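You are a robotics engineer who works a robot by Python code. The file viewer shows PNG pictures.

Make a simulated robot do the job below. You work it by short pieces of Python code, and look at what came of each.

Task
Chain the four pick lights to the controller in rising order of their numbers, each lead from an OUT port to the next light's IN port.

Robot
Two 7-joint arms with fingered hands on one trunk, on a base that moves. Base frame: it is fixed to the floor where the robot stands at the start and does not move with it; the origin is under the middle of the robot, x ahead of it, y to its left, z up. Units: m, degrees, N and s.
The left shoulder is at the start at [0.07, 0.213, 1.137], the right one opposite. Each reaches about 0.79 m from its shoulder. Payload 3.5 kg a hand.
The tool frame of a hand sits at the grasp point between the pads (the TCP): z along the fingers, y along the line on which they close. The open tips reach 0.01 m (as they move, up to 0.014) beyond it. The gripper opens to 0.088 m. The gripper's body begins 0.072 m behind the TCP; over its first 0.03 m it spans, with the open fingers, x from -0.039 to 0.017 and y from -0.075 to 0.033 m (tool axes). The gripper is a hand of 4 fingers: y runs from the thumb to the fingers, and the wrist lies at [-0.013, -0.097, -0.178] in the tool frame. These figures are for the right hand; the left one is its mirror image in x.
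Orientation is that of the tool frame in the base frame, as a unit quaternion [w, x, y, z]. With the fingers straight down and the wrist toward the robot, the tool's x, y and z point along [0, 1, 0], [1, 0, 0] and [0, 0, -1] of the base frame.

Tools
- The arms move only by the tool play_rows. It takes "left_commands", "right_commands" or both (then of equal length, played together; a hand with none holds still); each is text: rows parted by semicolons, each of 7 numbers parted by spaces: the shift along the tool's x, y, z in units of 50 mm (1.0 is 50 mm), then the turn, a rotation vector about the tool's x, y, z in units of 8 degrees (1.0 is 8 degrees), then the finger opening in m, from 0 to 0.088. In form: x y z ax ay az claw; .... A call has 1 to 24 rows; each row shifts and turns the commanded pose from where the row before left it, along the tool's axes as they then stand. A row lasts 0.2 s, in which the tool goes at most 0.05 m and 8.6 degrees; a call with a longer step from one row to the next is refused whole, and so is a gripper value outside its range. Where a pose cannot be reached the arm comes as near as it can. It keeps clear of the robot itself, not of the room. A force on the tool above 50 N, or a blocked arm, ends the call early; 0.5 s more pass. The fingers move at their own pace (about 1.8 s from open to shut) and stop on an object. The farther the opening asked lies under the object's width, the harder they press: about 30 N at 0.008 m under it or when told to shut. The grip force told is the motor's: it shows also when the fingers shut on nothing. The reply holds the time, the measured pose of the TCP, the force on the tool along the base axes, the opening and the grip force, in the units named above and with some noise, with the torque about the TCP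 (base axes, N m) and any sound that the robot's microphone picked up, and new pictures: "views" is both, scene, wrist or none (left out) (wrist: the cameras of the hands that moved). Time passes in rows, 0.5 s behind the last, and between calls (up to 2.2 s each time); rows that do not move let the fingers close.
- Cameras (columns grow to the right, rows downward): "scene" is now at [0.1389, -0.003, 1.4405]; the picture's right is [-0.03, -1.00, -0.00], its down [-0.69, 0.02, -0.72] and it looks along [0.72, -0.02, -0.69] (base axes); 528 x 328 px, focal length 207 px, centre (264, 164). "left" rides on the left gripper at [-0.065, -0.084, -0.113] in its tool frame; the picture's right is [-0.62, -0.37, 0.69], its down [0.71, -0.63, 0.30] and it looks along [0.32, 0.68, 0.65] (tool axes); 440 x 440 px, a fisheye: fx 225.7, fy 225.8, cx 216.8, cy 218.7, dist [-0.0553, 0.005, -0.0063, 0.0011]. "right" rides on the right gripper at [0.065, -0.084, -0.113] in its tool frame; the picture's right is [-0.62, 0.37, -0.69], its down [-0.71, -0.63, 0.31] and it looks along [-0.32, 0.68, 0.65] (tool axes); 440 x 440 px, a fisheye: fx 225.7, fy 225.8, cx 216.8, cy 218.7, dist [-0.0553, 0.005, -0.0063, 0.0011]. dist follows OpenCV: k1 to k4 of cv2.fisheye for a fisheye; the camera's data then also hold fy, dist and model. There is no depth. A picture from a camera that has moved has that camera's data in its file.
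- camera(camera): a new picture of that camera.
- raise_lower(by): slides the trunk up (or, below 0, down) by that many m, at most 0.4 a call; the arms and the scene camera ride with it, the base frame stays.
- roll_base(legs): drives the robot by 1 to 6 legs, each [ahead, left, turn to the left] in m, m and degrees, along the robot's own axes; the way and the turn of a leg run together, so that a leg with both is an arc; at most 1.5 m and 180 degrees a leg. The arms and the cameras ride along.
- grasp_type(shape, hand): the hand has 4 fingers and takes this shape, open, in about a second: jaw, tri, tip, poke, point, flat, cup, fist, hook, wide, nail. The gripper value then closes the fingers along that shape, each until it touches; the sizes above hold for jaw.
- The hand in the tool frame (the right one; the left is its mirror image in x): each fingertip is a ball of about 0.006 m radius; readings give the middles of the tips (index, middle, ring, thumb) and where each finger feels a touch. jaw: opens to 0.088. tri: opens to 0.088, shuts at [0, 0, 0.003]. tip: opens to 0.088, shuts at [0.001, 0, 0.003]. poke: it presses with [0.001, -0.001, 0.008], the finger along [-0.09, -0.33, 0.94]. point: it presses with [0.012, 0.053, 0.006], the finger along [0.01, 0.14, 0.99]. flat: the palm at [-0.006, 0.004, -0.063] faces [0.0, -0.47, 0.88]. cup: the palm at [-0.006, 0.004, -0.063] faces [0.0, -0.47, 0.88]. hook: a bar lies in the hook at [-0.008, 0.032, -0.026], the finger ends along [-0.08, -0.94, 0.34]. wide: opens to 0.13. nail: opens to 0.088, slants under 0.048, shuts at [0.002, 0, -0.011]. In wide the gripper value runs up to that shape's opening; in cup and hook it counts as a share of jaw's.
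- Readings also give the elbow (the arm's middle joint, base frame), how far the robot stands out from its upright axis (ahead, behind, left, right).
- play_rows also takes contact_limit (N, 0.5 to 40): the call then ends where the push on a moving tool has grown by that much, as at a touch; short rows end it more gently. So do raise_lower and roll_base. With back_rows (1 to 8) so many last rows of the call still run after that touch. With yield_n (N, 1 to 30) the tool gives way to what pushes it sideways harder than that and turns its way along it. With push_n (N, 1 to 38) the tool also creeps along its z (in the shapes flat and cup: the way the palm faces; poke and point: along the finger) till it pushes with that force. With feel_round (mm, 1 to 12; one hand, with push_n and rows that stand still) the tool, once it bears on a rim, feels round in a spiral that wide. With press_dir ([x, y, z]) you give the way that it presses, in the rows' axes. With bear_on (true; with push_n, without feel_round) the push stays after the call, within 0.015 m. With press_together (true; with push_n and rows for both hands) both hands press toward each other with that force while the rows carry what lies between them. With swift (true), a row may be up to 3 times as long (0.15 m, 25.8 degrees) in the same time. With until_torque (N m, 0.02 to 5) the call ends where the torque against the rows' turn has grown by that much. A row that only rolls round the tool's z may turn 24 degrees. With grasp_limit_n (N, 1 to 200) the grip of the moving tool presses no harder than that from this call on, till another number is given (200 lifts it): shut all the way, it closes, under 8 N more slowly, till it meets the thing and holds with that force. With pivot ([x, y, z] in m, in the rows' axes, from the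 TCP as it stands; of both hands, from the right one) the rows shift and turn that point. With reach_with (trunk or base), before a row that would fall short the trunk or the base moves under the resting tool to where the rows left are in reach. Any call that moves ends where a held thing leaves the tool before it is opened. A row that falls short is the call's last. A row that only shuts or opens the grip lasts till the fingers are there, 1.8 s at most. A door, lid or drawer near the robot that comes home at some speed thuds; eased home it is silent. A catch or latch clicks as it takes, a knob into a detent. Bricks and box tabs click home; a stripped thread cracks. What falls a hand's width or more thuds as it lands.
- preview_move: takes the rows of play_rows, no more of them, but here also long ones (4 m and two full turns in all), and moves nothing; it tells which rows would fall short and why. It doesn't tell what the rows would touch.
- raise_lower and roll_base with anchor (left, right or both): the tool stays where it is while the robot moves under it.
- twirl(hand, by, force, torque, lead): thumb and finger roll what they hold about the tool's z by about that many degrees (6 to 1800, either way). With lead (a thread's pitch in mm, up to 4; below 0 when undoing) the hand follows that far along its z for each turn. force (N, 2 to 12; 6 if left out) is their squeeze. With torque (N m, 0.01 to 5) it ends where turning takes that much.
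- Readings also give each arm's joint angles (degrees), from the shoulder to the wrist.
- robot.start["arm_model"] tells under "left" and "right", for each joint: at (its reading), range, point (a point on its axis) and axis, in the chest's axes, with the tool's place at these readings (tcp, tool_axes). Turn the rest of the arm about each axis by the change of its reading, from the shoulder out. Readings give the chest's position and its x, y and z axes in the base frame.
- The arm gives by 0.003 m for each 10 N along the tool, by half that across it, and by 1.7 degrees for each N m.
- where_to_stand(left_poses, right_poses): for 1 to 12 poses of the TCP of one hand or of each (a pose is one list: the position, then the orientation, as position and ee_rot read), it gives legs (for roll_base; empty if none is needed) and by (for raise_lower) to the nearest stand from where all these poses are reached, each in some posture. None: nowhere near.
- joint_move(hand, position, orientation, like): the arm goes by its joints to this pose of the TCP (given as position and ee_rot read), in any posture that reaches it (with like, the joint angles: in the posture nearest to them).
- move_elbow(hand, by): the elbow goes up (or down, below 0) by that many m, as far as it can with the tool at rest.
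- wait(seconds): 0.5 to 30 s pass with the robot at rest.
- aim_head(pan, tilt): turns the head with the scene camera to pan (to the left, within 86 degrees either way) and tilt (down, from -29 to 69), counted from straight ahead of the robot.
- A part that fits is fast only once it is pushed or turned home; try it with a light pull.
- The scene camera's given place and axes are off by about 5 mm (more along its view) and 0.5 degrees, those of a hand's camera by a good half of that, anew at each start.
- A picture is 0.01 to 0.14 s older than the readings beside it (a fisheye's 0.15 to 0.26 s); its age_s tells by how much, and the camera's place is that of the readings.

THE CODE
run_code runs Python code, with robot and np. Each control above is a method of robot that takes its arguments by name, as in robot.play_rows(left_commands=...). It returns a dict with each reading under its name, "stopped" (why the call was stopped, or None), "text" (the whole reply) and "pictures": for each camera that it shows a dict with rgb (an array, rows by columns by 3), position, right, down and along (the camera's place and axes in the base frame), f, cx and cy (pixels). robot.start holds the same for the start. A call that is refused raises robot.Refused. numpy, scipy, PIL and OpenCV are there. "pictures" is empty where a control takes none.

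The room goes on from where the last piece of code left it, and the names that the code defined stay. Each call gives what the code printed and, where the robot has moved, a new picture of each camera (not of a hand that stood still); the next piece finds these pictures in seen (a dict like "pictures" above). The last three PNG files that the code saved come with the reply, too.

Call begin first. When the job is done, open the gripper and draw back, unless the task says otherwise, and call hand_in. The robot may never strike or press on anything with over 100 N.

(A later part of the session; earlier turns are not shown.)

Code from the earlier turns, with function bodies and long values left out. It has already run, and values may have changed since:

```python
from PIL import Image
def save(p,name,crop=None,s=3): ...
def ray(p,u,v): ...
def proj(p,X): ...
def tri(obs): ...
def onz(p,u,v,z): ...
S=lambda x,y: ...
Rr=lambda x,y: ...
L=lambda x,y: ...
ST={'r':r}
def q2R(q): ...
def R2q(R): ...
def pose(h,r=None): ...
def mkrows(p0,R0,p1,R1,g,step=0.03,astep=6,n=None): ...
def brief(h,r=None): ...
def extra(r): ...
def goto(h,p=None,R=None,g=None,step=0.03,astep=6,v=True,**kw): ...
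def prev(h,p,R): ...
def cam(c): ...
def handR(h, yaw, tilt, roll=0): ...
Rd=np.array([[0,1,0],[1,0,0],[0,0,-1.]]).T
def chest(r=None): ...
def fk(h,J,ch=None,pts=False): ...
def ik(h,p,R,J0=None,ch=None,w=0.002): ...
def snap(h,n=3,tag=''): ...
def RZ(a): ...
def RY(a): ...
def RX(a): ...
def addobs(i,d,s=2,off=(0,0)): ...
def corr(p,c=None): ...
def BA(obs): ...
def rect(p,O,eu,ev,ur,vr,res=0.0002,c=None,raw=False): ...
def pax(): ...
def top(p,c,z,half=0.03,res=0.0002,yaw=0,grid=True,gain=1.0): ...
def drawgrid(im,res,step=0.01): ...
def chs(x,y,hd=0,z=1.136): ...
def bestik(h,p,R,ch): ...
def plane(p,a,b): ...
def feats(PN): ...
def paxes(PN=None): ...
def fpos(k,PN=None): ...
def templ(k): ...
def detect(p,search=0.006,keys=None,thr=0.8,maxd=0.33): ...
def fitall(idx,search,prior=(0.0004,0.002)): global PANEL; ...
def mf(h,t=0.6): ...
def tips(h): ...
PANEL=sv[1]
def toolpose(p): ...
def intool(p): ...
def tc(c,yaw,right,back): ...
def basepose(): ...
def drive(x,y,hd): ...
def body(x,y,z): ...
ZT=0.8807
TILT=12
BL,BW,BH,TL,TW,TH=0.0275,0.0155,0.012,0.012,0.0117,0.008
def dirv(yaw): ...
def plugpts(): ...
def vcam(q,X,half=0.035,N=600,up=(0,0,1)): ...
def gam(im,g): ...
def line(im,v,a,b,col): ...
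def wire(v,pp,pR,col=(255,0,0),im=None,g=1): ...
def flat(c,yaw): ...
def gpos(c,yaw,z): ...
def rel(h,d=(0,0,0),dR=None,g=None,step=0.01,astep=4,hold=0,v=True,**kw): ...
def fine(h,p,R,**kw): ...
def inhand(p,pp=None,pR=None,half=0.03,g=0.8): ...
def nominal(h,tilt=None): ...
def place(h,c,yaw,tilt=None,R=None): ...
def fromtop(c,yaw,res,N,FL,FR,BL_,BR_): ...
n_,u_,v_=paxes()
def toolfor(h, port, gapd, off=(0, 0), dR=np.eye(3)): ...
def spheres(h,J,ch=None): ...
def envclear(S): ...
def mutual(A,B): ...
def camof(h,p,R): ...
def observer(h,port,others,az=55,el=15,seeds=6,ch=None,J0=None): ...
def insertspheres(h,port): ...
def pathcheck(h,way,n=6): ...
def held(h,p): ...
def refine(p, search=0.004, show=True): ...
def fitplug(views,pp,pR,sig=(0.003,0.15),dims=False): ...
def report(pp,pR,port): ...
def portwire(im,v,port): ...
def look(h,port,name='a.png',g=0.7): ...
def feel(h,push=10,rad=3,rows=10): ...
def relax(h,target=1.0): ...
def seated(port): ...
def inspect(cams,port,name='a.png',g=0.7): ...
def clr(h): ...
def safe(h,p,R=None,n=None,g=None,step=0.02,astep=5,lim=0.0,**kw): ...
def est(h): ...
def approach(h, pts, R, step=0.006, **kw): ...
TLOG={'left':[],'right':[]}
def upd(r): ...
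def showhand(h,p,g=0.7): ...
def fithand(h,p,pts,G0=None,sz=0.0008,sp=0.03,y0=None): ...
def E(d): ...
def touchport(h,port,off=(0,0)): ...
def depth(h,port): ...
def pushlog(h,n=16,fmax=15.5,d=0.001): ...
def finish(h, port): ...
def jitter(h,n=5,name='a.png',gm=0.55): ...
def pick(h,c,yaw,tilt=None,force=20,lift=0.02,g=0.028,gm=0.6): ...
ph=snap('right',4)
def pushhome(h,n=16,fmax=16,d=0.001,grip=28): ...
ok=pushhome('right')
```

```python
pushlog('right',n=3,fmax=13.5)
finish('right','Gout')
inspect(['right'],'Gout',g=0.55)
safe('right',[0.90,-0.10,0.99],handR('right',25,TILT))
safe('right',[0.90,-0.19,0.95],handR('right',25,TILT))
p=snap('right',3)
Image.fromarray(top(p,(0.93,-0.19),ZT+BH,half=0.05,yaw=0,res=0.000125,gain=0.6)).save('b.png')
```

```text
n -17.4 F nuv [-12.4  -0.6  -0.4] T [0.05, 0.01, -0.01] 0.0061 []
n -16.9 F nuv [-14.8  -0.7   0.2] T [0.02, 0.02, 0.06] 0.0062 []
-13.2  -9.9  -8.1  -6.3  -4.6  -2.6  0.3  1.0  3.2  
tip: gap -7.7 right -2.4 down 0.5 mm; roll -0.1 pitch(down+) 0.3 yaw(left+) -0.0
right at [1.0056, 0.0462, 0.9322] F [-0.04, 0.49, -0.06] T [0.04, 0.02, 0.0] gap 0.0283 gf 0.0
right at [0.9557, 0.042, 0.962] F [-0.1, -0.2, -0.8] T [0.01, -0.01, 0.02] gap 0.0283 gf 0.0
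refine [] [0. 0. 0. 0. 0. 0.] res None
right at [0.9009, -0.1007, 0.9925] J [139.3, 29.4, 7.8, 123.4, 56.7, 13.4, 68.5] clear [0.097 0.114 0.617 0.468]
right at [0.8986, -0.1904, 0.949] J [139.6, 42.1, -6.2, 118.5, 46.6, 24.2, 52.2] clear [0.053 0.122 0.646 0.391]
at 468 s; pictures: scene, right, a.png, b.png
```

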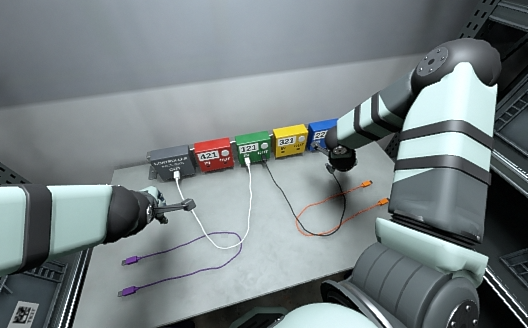

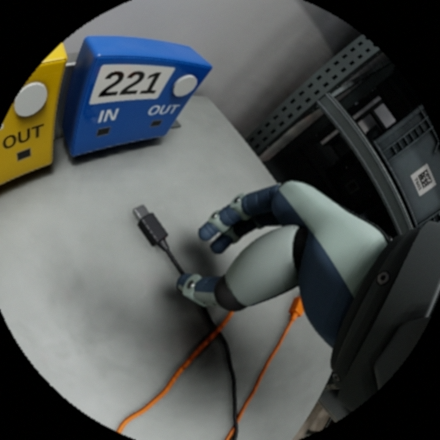

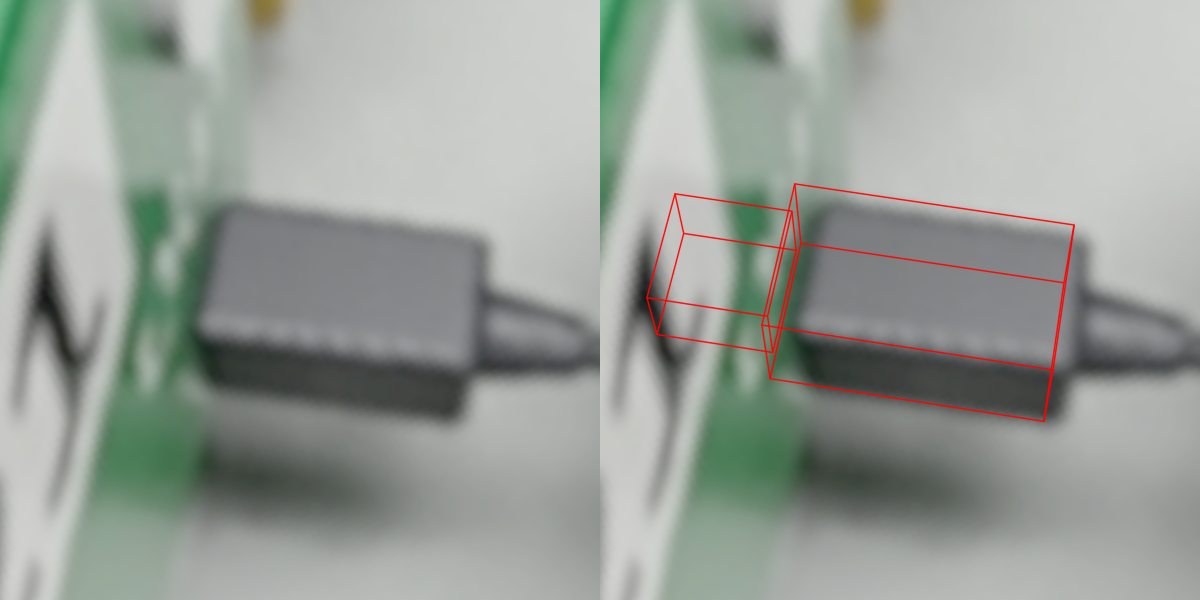

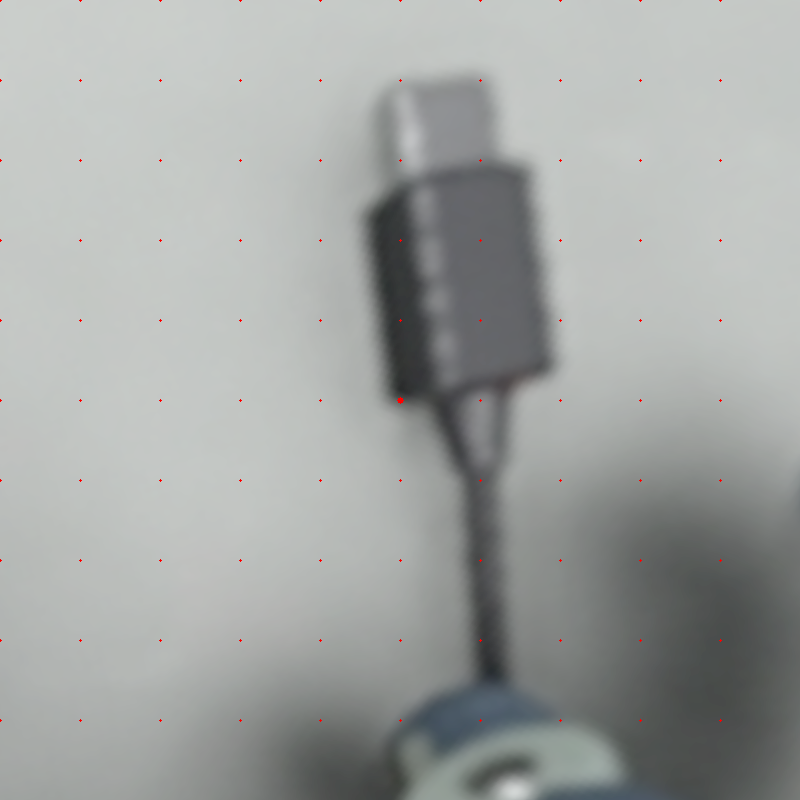

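```python
k2,yk2=fromtop((0.93,-0.19),0,0.000125,800,(408,177),(530,161),(433,393),(555,376));print(k2,yk2)
safe('right',gpos(k2,yk2,0.94),handR('right',yk2,TILT))
ph=pick('right',k2,yk2)
def carry(h,port,via=(),gm=0.55):
    pt,Rt=toolfor(h,port,0.045)
    for p,R in via: safe(h,p,R,step=0.01,astep=4)
    safe(h,pt,Rt,n=5,step=0.01,astep=4)
    ph=snap(h,4)
    print(len(TLOG[h]),np.mean(TLOG[h][-10:],0).round(4),np.std(TLOG[h][-10:],0).max().round(4),ST['r'][h+'_finger_gap'])
    showhand(h,ph,gm);return ph
ph=carry('right','Bin')
```

```text
[ 0.94540625 -0.2001875 ] 6.617262584536395
right at [0.9422, -0.1982, 0.9398] J [126.9, 36.9, 3.0, 99.8, 54.0, 6.4, 65.4] clear [0.044 0.058 0.645 0.386]
left over mm [0.2 0.2 0.4]
   | right_touch: [-, [-0.0111, 0.0193, 0.0099], -, -]
   | stopped in row 9 (right hand): the force on the tool changed by as much as was asked; the commanded pose now lies on the row's line, as far along as the tool got
right at [0.9425, -0.2013, 0.8919] F [0.2, 0.0, 0.6] T [-0.02, -0.01, 0.01] gap 0.0283 gf 0.1
   | right_touch: [[0.0084, 0.007, 0.0026], [-0.0079, 0.0085, 0.0037], -, [-0.0003, -0.0089, 0.0019]]
right at [0.9431, -0.2003, 0.8945] F [-0.14, -0.19, 0.16] T [0.02, -0.04, 0.01] gap 0.0102 gf 19.7
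   | right_touch: [[0.0071, 0.0072, 0.003], [-0.0085, 0.007, 0.0026], -, [0.0007, -0.0095, 0.0022]]
right at [0.944, -0.2013, 0.9128] F [0.13, 0.02, -0.57] T [0.01, 0.04, 0.02] gap 0.0097 gf 20.4
gap 0.0097 gf 19.7 tips mm [[7.2, 9.4, 2.6], [-7.8, 11.6, 2.9], [0.1, -13.2, 2.4]] sd max 0.0
right at [0.9668, -0.1813, 0.9324] J [120.8, 33.0, 6.9, 91.5, 54.7, 0.5, 67.4] clear [0.037 0.034 0.645 0.405]
12 [[ 0.0065  0.0067  0.0028]
 [-0.0074  0.0073  0.0028]
 [-0.     -0.0091  0.002 ]] 0.0005 0.01
at 488 s; pictures: scene, right, b.png, a.png
```

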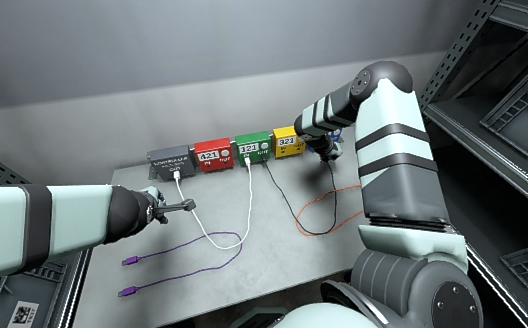

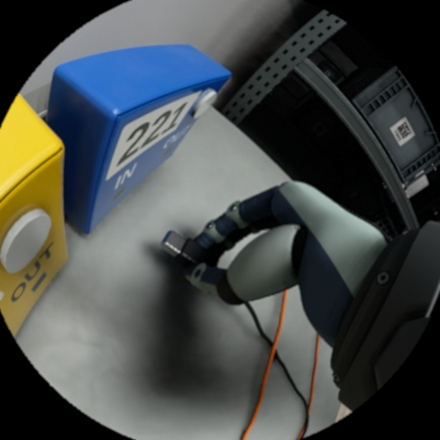

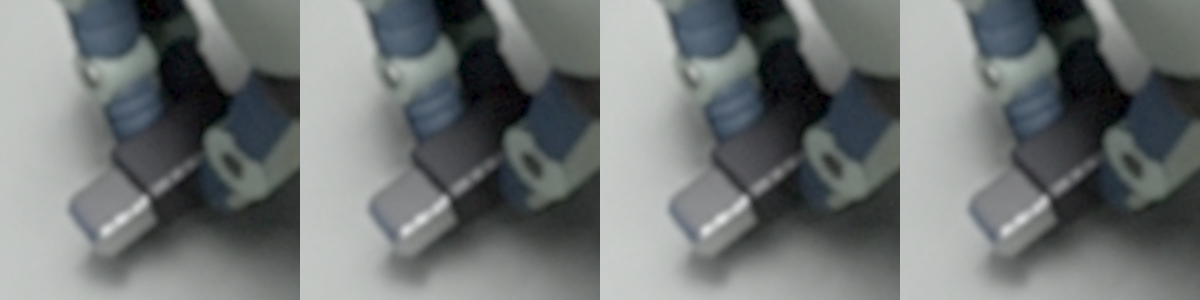

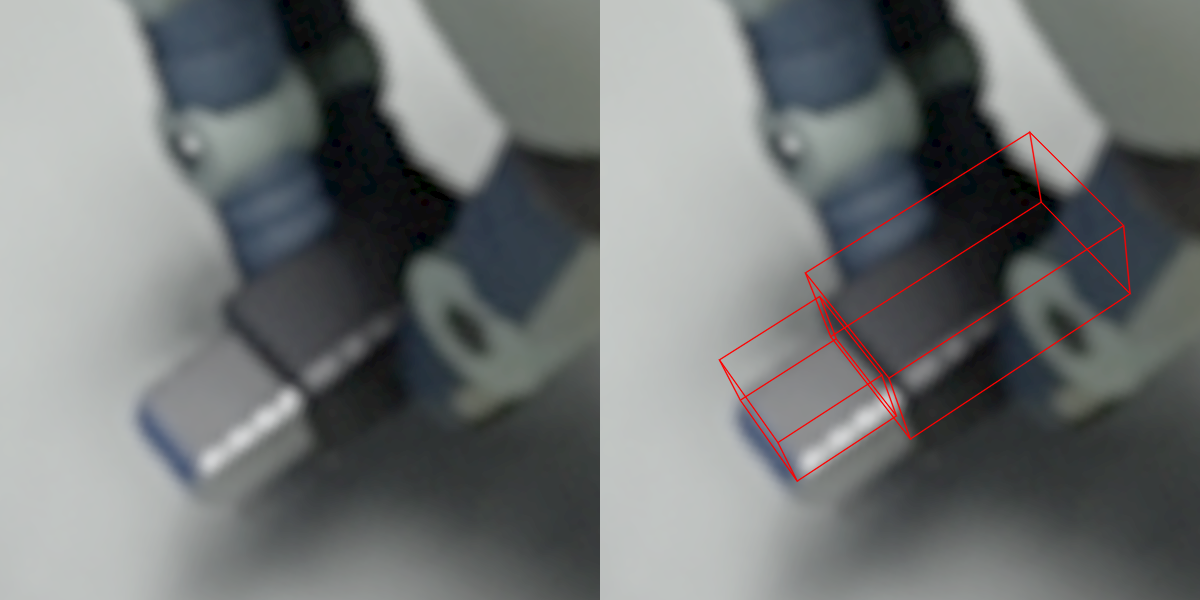

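```python
fithand('right',ph,E({'sRU-bRU':[(230,297),(320,237)],'sLD-bLD':[(335,455),(395,418)],'tRU-rRU':[(146,392),(225,332)],'tLD-rLD':[(222,503),(308,446)],'tRD-tLD':[(138,432),(192,490)],'sRU-sLU':[(236,330),(292,383)]}))
touchport('right','Bin',off=(-0.0008,0.0007))
r=feel('right',push=10,rad=4);depth('right','Bin')
```

```text
y0 -0.001 shift mm [ 0.9  3.2 -1. ] rot deg [ 0.2 -1.5  4.4] res [ 0.8  1.5 -1.1  0.6  1.1  0.3 -1.6 -0.2  1.2  0.2 -0.1 -1.2 -1.6  0.3
 -1.8  0.1 -0.9  1.1]
[ 0.0157 -0.0032  0.0098]
left over mm [ 0.2  0.3 -0. ]
   | right_touch: [[0.0055, 0.0058, 0.0028], [-0.0086, 0.0069, 0.0026], -, [-0.002, -0.009, 0.0021]]
   | stopped in row 13 (right hand): the force on the tool changed by as much as was asked; the commanded pose now lies on the row's line, as far along as the tool got
right at [1.0168, -0.1771, 0.9322] F [-0.5, -0.1, 0.3] T [-0.01, -0.03, -0.02] gap 0.0095 gf 20.5
F nuv [-0.9 -0.3 -0.4]
tip: gap -3.9 right -1.6 down 1.3 mm; roll -0.1 pitch(down+) 0.0 yaw(left+) 0.3
   | right_touch: [[0.0094, 0.0061, 0.0031], [-0.0082, 0.0066, 0.0033], -, [0.0008, -0.0105, 0.0025]]
   | the right tool went since the first touch: [0.0019, 0.0013, -0.0005]
moved n,u,v [ 4.4  0.8 -0.2] F [-5.86, 0.54, 0.52] [-4.4, -2.1, 2.1] T [-0.05, -0.03, -0.01] gap 0.0084
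tip: gap -8.9 right -1.9 down 1.0 mm; roll -0.3 pitch(down+) 0.7 yaw(left+) 0.3
at 516 s; pictures: scene, right, a.png
```

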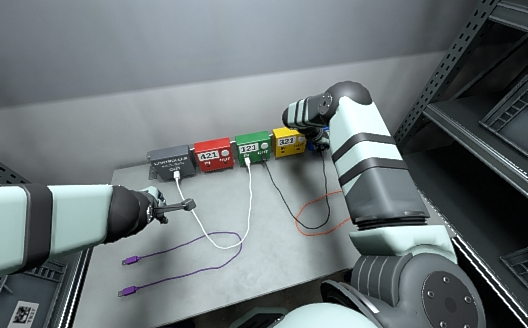

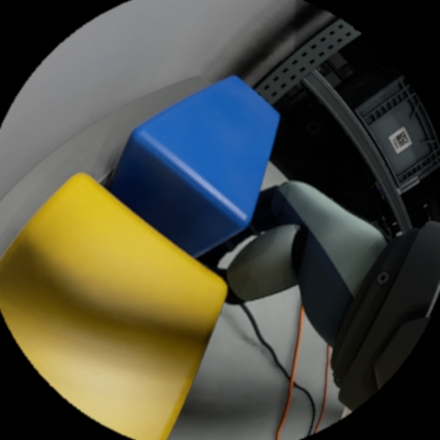

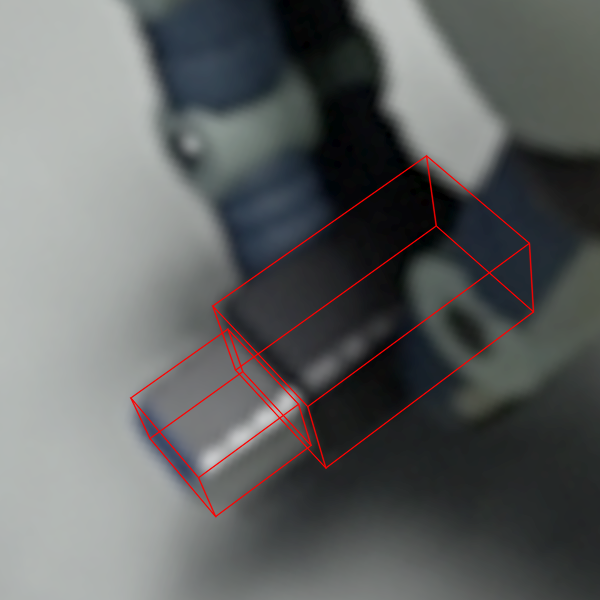

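```python
ok=pushhome('right');depth('right','Bin');print(ok)
```

```text
n -19.9 F nuv [-2.9  0.9 -2.1] T [-0.05, -0.04, 0.07] 0.0083 27.8 []
n -17.8 F nuv [-3.9  0.6 -2.1] T [-0.06, -0.04, 0.06] 0.009 28.2 []
n -17.6 F nuv [-2.5  0.7 -2.3] T [-0.03, -0.02, 0.06] 0.009 27.6 []
n -17.4 F nuv [-4.7  0.7 -3. ] T [-0.01, -0.04, 0.03] 0.0089 27.7 []
n -17.3 F nuv [-6.   0.2 -2.6] T [-0.04, -0.02, -0.01] 0.0089 27.7 []
n -17.3 F nuv [-6.6  0.1 -3.8] T [-0.03, 0.01, -0.07] 0.0087 28.7 []
n -17.2 F nuv [-8.2  4.3 -1.6] T [-0.04, 0.02, -0.08] 0.0078 27.7 []
n -15.1 F nuv [-9.8  3.7 -2.1] T [-0.02, 0.01, -0.04] 0.0082 28.0 []
n -14.9 F nuv [-10.2   0.7  -3. ] T [-0.03, -0.02, 0.03] 0.0084 27.6 ['heard: snap']
n -14.2 F nuv [-10.8   0.9  -2.8] T [-0.03, 0.02, 0.05] 0.0084 28.2 []
n -13.7 F nuv [-10.4   1.6  -2.8] T [0.0, -0.07, 0.1] 0.0085 28.2 []
tip: gap -15.5 right -2.5 down 1.2 mm; roll -0.4 pitch(down+) 1.1 yaw(left+) 0.5
True
at 528 s; pictures: scene, right
```

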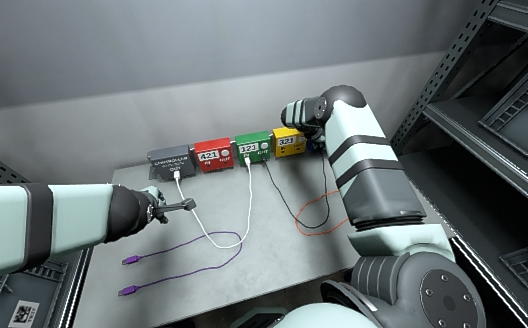

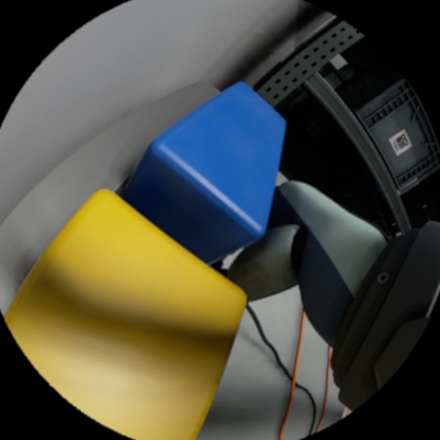

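```python
finish('right','Bin')
inspect(['right'],'Bin',g=0.55)
safe('right',[0.88,-0.22,1.0],handR('right',30,TILT))
safe('right',[0.80,-0.27,1.02],RZ(0)@Rd)
p=snap('right',3)
Image.fromarray(top(p,(0.83,-0.17),ZT+0.003,half=0.24,yaw=0,res=0.0005,grid=False)).save('b.png')
```

```text
-9.4  -7.3  -4.7  -3.0  -1.9  -2.1  -1.6  -2.1  -0.2  1.0  3.4  
tip: gap -9.8 right -3.7 down 2.9 mm; roll -0.2 pitch(down+) 0.5 yaw(left+) 0.6
right at [1.0218, -0.1736, 0.93] F [0.07, -1.95, 0.63] T [0.0, 0.02, 0.0] gap 0.0298 gf 0.0
right at [0.972, -0.1773, 0.9604] F [-0.1, -0.2, 1.3] T [-0.02, 0.0, 0.01] gap 0.03 gf 0.1
refine [] [0. 0. 0. 0. 0. 0.] res None
right at [0.8789, -0.2206, 1.0018] J [161.7, 44.5, -21.8, 124.4, 41.5, 22.6, 35.5] clear [0.105 0.143 0.646 0.359]
right at [0.7993, -0.2711, 1.0204] J [152.4, 31.1, -78.1, 123.2, -50.9, 4.8, -47.7] clear [0.124 0.206 0.646 0.288]
at 552 s; pictures: scene, right, a.png, b.png
```

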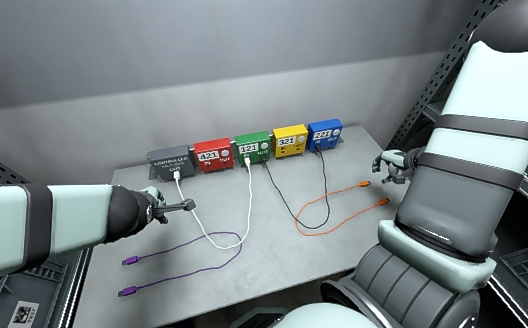

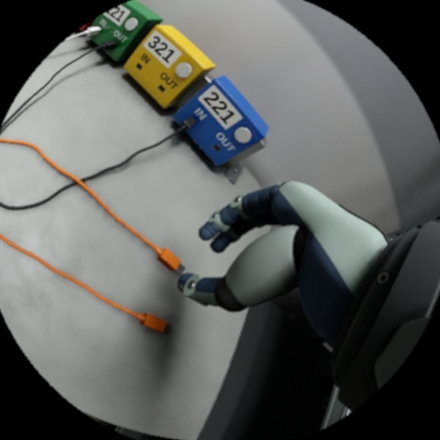

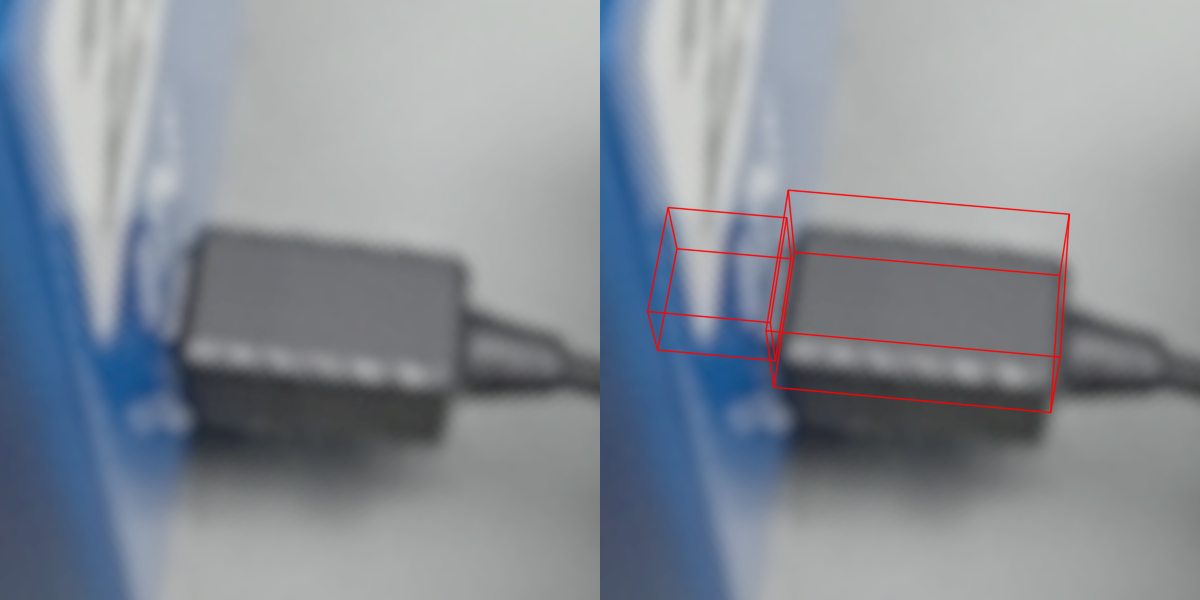

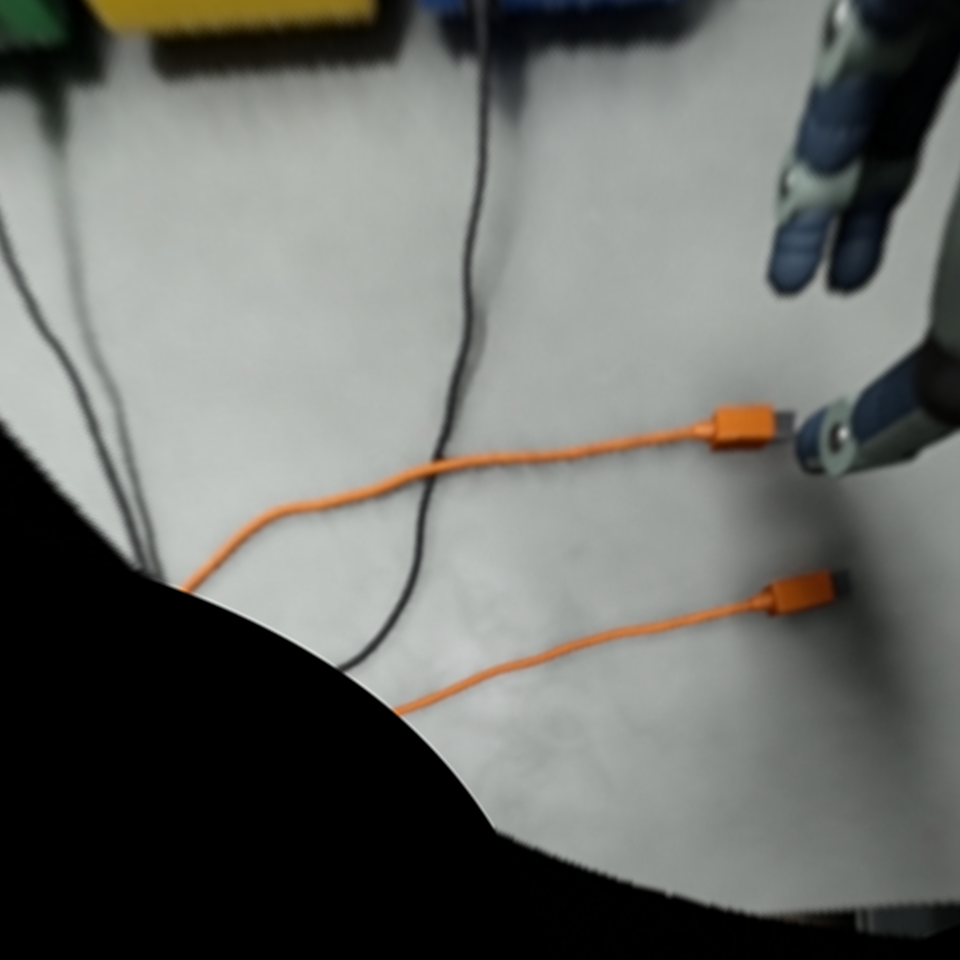

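```python
Image.fromarray(np.hstack([top(p,(0.855,-0.30),ZT+BH,half=0.03,yaw=-88,res=0.0001),top(p,(0.773,-0.328),ZT+BH,half=0.03,yaw=-77,res=0.0001)])).save('a.png')
po_=p
for st in [(0.36,0.14,20,1.236),(0.36,0.10,10,1.236),(0.36,0.08,4,1.236),(0.36,0.03,4,1.236),(0.36,0.08,-4,1.236)]:
    ch=chs(*st);print(st)
    for c,y in [((0.855,-0.30),-88),((0.773,-0.328),-77)]:
        print(' o',ik('right',gpos(c,y,0.892),handR('right',y,TILT),[100,0,0,70,55,-50,120],ch))
    for k in ['Bout','Yin']:
        print(' ',k,ik('right',fpos(k)-0.014*n_,handR('right',4,TILT),[105,0,10,60,50,-20,70],ch))
```

```text
(0.36, 0.14, 20, 1.236)
 o (array([ 98.,  36.,  -8.,  55.,  50., -66., 122.]), np.float64(0.0), np.float64(0.0))
 o (array([117.,  44., -16.,  87.,  45., -39., 122.]), np.float64(0.0), np.float64(0.0))
  Bout (array([109.,  26., -11.,  68.,  33., -17.,  66.]), np.float64(0.0), np.float64(0.0))
  Yin (array([108.,   5.,   5.,  71.,  50., -24.,  80.]), np.float64(0.0), np.float64(0.0))
(0.36, 0.1, 10, 1.236)
 o (array([ 94.,  19.,  -5.,  50.,  51., -74., 126.]), np.float64(0.0), np.float64(0.0))
 o (array([111.,  29.,  -2.,  85.,  49., -43., 127.]), np.float64(0.0), np.float64(0.0))
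  Bout (array([102.,  11.,   1.,  55.,  43., -23.,  63.]), np.float64(0.0), np.float64(0.0))
  Yin (array([ 96., -14.,   2.,  45.,  55., -39.,  73.]), np.float64(0.0), np.float64(0.0))
(0.36, 0.08, 4, 1.236)
 o (array([ 91.,   8.,  -8.,  43.,  49., -81., 129.]), np.float64(0.0), np.float64(0.0))
 o (array([108.,  19.,   3.,  82.,  51., -47., 128.]), np.float64(0.0), np.float64(0.0))
  Bout (array([ 96.,   1.,   0.,  43.,  45., -31.,  61.]), np.float64(0.0), np.float64(0.0))
  Yin (array([ 78., -23., -26.,  12.,  48., -67.,  75.]), np.float64(0.1), np.float64(0.0))
(0.36, 0.03, 4, 1.236)
 o (array([ 93.,   4.,  -3.,  47.,  52., -79., 132.]), np.float64(0.0), np.float64(0.0))
 o (array([109.,  16.,   9.,  85.,  53., -47., 134.]), np.float64(0.0), np.float64(0.0))
  Bout (array([ 95.,  -5.,  -0.,  41.,  48., -35.,  64.]), np.float64(0.0), np.float64(0.0))
  Yin (array([ 91., -23.,  11.,  30.,  63., -37.,  65.]), np.float64(17.8), np.float64(7.3))
(0.36, 0.08, -4, 1.236)
 o (array([ 85.,  -1., -16.,  29.,  31., -92., 143.]), np.float64(0.0), np.float64(0.0))
 o (array([104.,   8.,   5.,  72.,  53., -53., 125.]), np.float64(0.0), np.float64(0.0))
  Bout (array([ 87., -11., -24.,  28.,  23., -50.,  81.]), np.float64(0.0), np.float64(0.0))
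  Yin (array([ 91., -23.,  23.,  29.,  65., -24.,  55.]), np.float64(24.2), np.float64(9.4))
at 552 s; pictures: a.png
```

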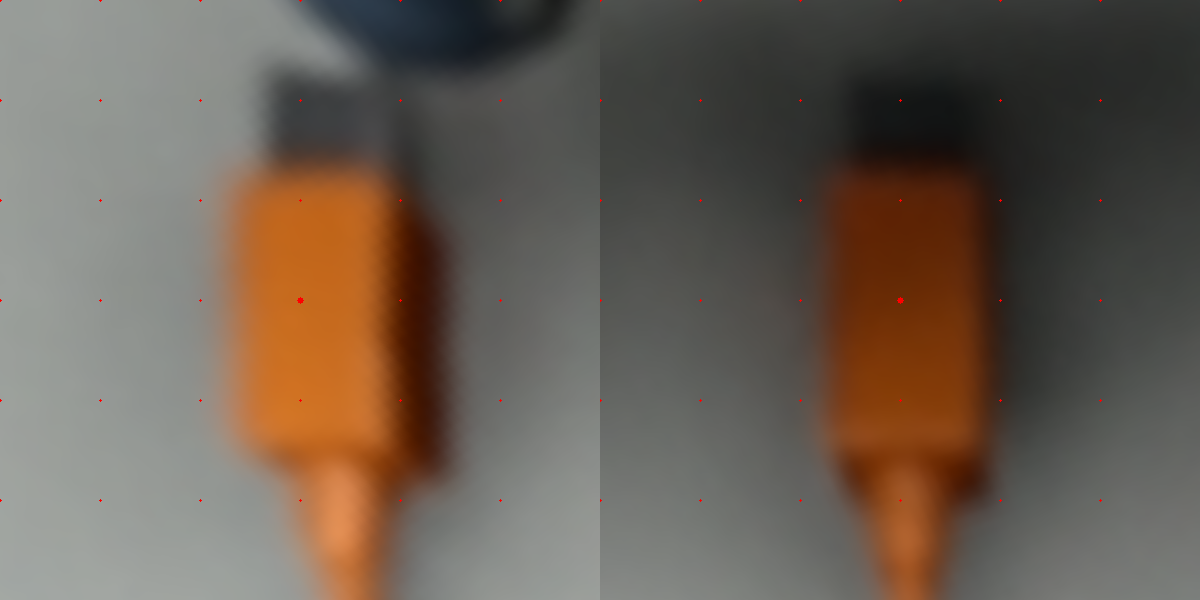

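```python
o1,yo1=fromtop((0.855,-0.30),-88,0.0001,600,(230,168),(388,165),(235,452),(395,450));print(o1,yo1)
safe('right',[0.88,-0.22,1.0],handR('right',30,TILT))
safe('right',[0.87,-0.26,0.98],handR('right',-30,TILT))
safe('right',gpos(o1,yo1,0.97),handR('right',yo1,TILT))
safe('right',gpos(o1,yo1,0.93)-dirv(yo1)*0.015,handR('right',yo1,TILT))
p=snap('right',3)
Image.fromarray(top(p,o1,ZT+BH,half=0.04,yaw=yo1,res=0.0001,gain=0.7)).save('a.png')
```

```text
[ 0.85377019 -0.29916741] -86.79183225484181
right at [0.8796, -0.2204, 0.9994] J [133.8, 7.1, -46.8, 125.5, -8.1, 19.4, 52.3] clear [0.104 0.143 0.622 0.36 ]
right at [0.8693, -0.2591, 0.9782] J [123.5, 7.5, -38.2, 105.4, 12.1, -25.8, 109.5] clear [0.083 0.109 0.611 0.335]
right at [0.854, -0.2953, 0.9705] J [117.4, 28.1, -31.3, 74.0, 23.3, -69.4, 138.2] clear [0.076 0.111 0.646 0.271]
right at [0.8528, -0.2809, 0.929] J [112.0, 29.2, -25.4, 73.0, 24.0, -66.1, 141.8] clear [0.034 0.081 0.646 0.287]
at 566 s; pictures: scene, right, a.png
```

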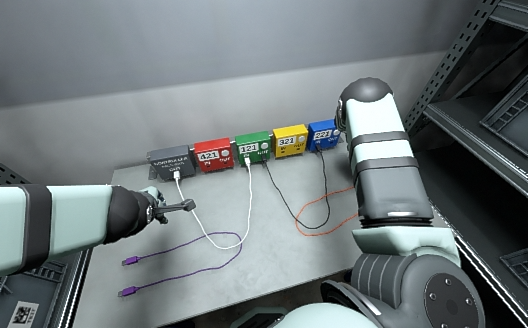

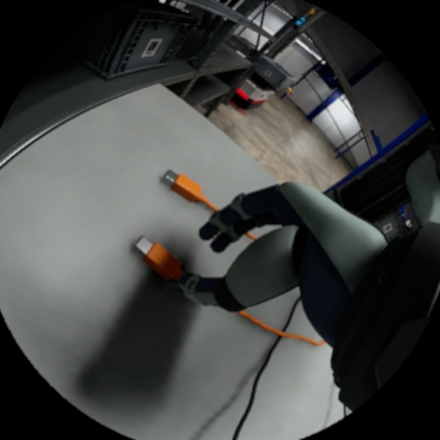

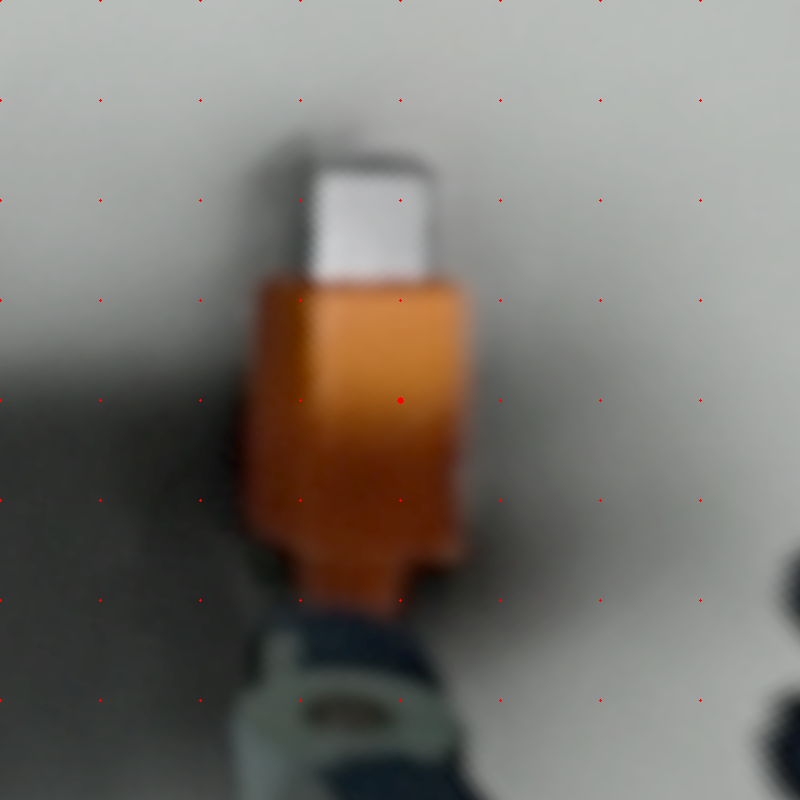

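```python
c,y=fromtop(o1,yo1,0.0001,800,(308,280),(470,282),(302,563),(464,567));o1=0.7*c+0.3*o1;yo1=0.6*y+0.4*yo1;print(o1,yo1)
ph=pick('right',o1,yo1,gm=0.7)
```

```text
[ 0.85465856 -0.29750509] -87.51800875619455
left over mm [ 0.   0.1 -0.4]
   | right_touch: [-, [-0.0107, 0.019, 0.0099], -, -]
   | stopped in row 10 (right hand): the force on the tool changed by as much as was asked; the commanded pose now lies on the row's line, as far along as the tool got
right at [0.8559, -0.2968, 0.8918] F [0.7, -0.7, 1.9] T [0.04, 0.05, 0.01] gap 0.0295 gf 0.2
   | right_touch: [[0.0069, 0.0046, 0.0026], [-0.0081, 0.0055, 0.0031], -, [-0.0006, -0.011, 0.0017]]
right at [0.8549, -0.2965, 0.8924] F [-0.16, -0.03, 0.82] T [0.03, 0.02, -0.05] gap 0.0129 gf 20.0
   | right_touch: [[0.0066, 0.0074, 0.0031], [-0.0082, 0.0063, 0.0032], -, [0.0003, -0.0102, 0.0018]]
right at [0.8556, -0.2961, 0.9114] F [0.16, 0.33, 0.11] T [0.01, 0.0, -0.01] gap 0.0104 gf 20.3
gap 0.0097 gf 20.0 tips mm [[6.4, 9.9, 2.7], [-7.8, 9.6, 3.3], [-0.6, -12.8, 2.0]] sd max 0.95
at 580 s; pictures: scene, right, b.png, a.png
```

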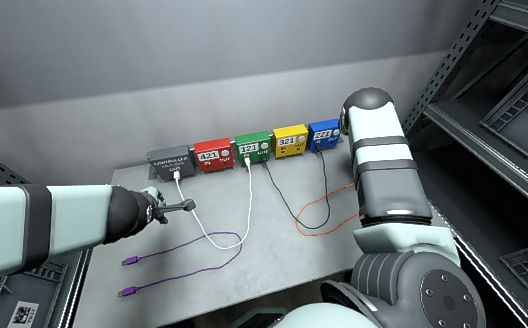

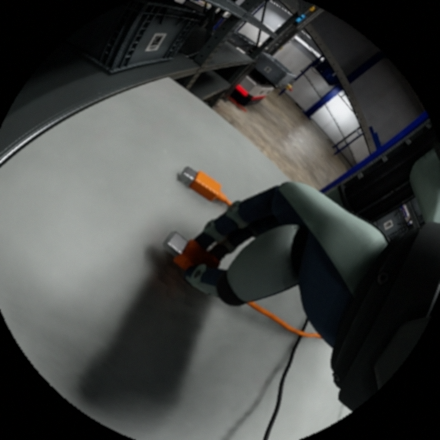

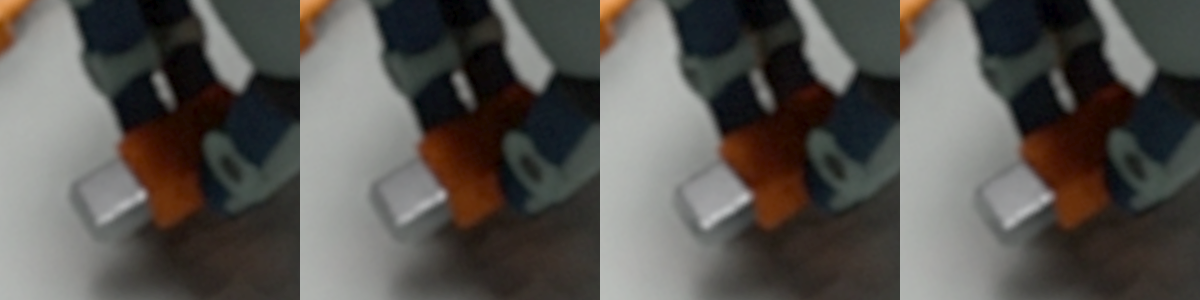

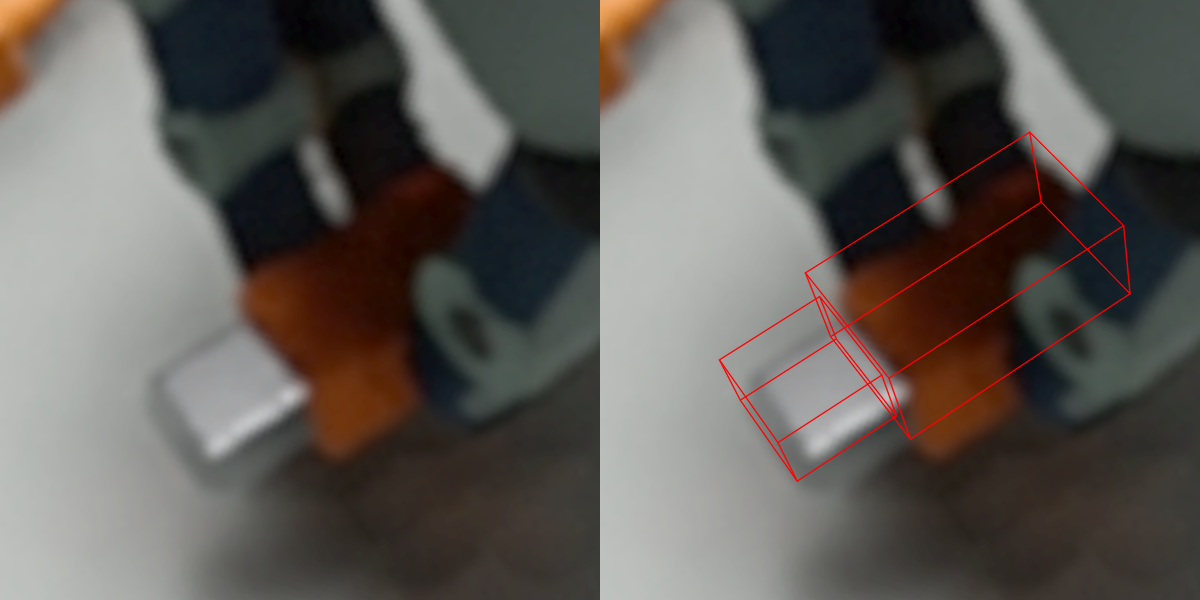

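```python
safe('right',[0.88,-0.28,0.96],handR('right',-70,TILT),step=0.01,astep=4)
safe('right',[0.93,-0.20,0.975],handR('right',-35,TILT),step=0.01,astep=4);print(mf('right'))
safe('right',[0.945,-0.10,0.97],handR('right',-10,TILT),step=0.01,astep=4);print(mf('right'))
ph=carry('right','Yin',gm=0.7);print(mf('right'))
```

```text
right at [0.8797, -0.2808, 0.9601] J [114.8, 21.9, -30.6, 76.8, 22.5, -60.9, 129.8] clear [0.065 0.079 0.645 0.316]
right at [0.9284, -0.1994, 0.9741] J [118.5, 5.4, -29.2, 89.3, 19.0, -43.0, 115.4] clear [0.078 0.069 0.592 0.398]
[-0.1   0.08 -0.07]
right at [0.946, -0.1003, 0.9722] J [121.8, -8.6, -24.3, 99.6, 15.3, -29.3, 109.1] clear [0.077 0.07  0.523 0.489]
[-0.04  0.21 -0.42]
right at [0.9573, -0.0361, 0.9324] J [116.7, -12.4, -17.0, 96.7, 19.7, -22.6, 105.3] clear [0.038 0.034 0.499 0.537]
21 [[ 0.0076  0.0058  0.0029]
 [-0.0062  0.0062  0.003 ]
 [ 0.0006 -0.0102  0.002 ]] 0.0013 0.0095
[-0.42 -0.38 -0.4 ]
at 595 s; pictures: scene, right, a.png
```

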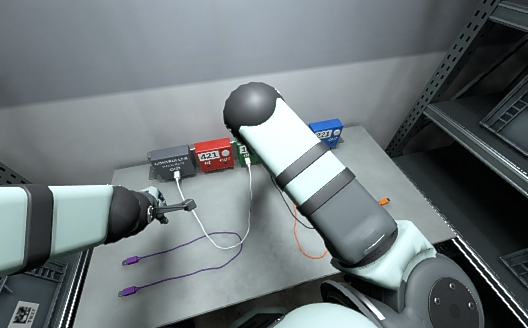

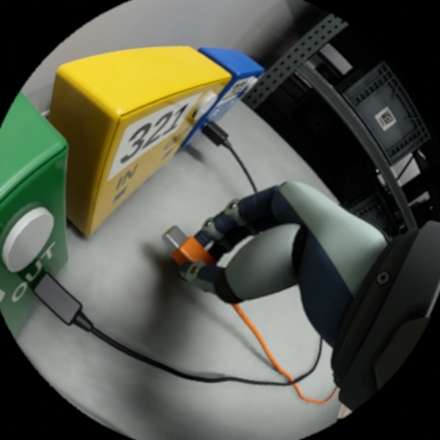

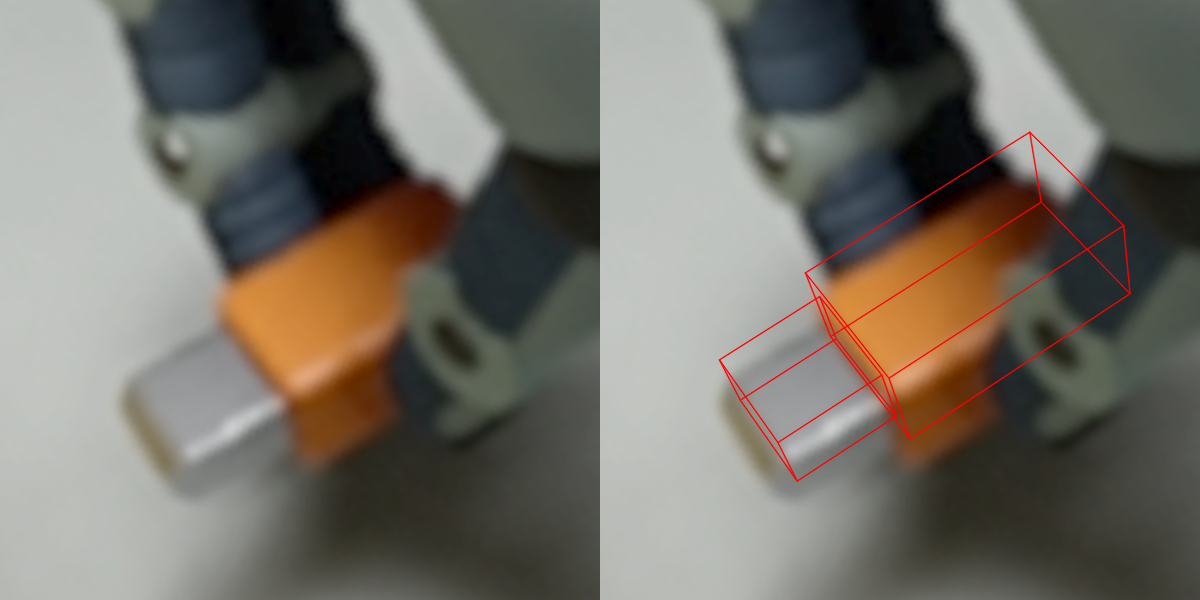

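```python
Image.fromarray(jitter('right',4,gm=0.7)).save('b.png')
fithand('right',ph,E({'sRU-bRU':[(228,280),(320,222),(405,178)],'sLD-bLD':[(325,465),(390,425)],'tRU-rRU':[(135,378),(215,325)],'tLD-rLD':[(200,498),(285,452)],'tRD-tLD':[(122,415),(172,488)],'sRU-sLU':[(228,320),(278,388)],'bRU-bLU':[(452,198)]}),sp=0.045)
touchport('right','Yin',off=(-0.0012,0.0008))
```

```text
gap 0.0097 gf 20.5 tips mm [[8.2, 10.6, 3.5], [-9.9, 8.2, 3.1], [1.1, -13.2, 1.6]] sd max 0.87
y0 -0.0017 shift mm [2.1 2.9 0.2] rot deg [ 0.6 -4.1  1.5] res [-0.9 -1.5  0.   1.5  2.   1.   0.1 -1.6  0.2 -0.3  0.5 -1.6 -0.2  1.8
 -1.2  0.7 -1.2  0.4 -1.6  0.4]
[ 0.0172 -0.0029  0.0088]
left over mm [-0.2 -0.1  0. ]
   | right_touch: [[0.0066, 0.0071, 0.0037], [-0.0105, 0.0054, 0.002], -, [0.0, -0.0096, 0.0025]]
   | stopped in row 11 (right hand): the force on the tool changed by as much as was asked; the commanded pose now lies on the row's line, as far along as the tool got
right at [1.004, -0.037, 0.933] F [-1.4, -0.6, 1.5] T [0.02, -0.06, -0.03] gap 0.0092 gf 20.1
F nuv [-1.7  0.2 -0.4]
tip: gap -2.8 right 0.6 down -0.8 mm; roll -0.0 pitch(down+) -0.1 yaw(left+) -0.2
at 608 s; pictures: scene, right, b.png, a.png
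```

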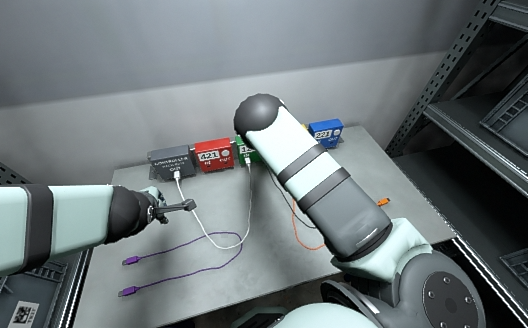

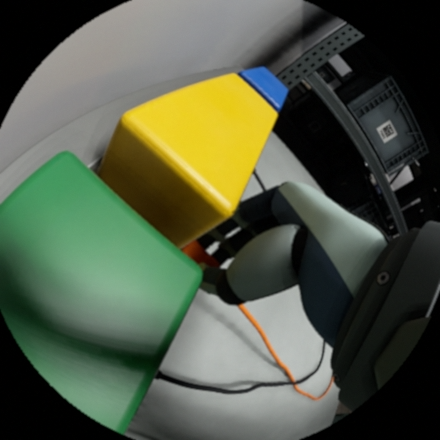

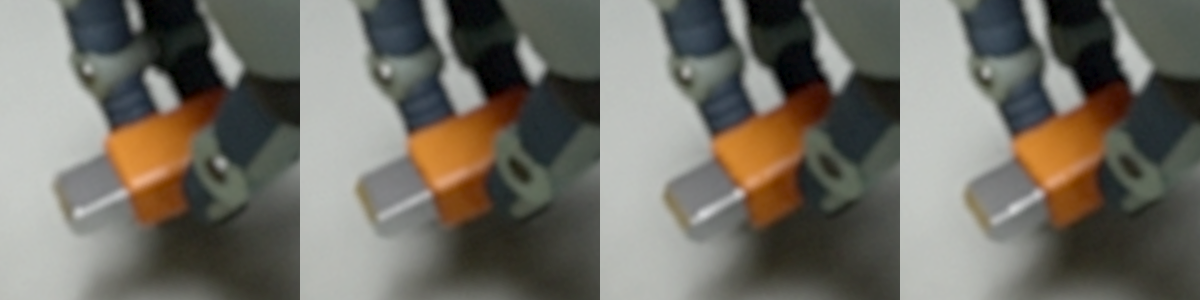

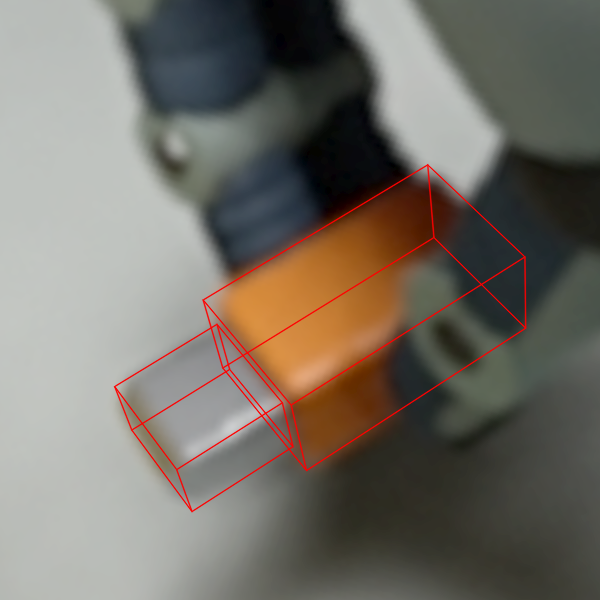

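```python
pushlog('right',n=5,fmax=6);depth('right','Yin')
```

```text
n -27.7 F nuv [-2.1 -0.2  0.3] T [0.03, 0.03, -0.06] 0.0095 []
n -26.7 F nuv [-2.   0.4  0.2] T [-0.04, 0.03, -0.04] 0.0088 []
n -26.5 F nuv [-1.3  0.5 -0.3] T [-0.02, 0.01, 0.03] 0.0087 []
n -26.4 F nuv [-2.  -0.2 -1.4] T [-0.02, -0.01, 0.01] 0.0087 []
n -25.2 F nuv [-3.5  0.4 -1.1] T [-0.02, -0.01, 0.0] 0.0086 []
tip: gap -5.1 right -0.4 down 0.0 mm; roll 0.0 pitch(down+) -0.1 yaw(left+) -0.3
at 613 s; pictures: scene, right
```

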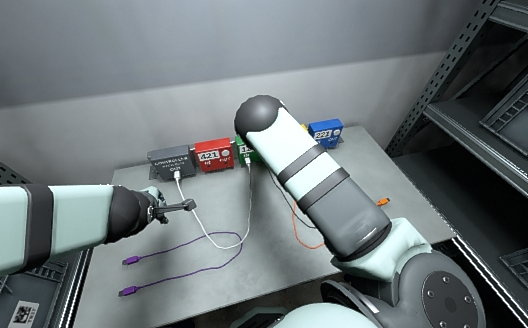

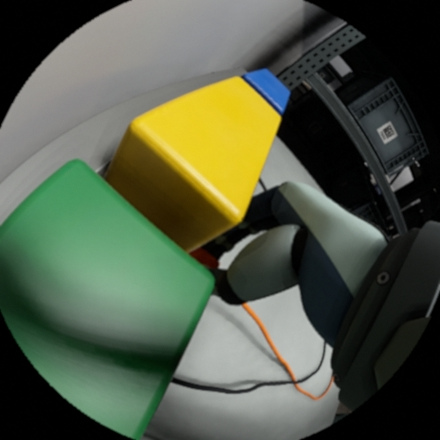

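```python
p=snap('right',3);showhand('right',p,0.5);print(ST['r']['right_fingertips'],ST['r']['right_touch'])
```

```text
[[0.0059, 0.0096, 0.0021], [-0.0057, 0.0089, 0.0031], [-0.0209, -0.0028, -0.055], [-0.0004, -0.0137, 0.0025]] [[0.0057, 0.0061, 0.0024], [-0.006, 0.0059, 0.0032], None, [-0.0011, -0.0103, 0.0027]]
at 614 s; pictures: scene, a.png
```

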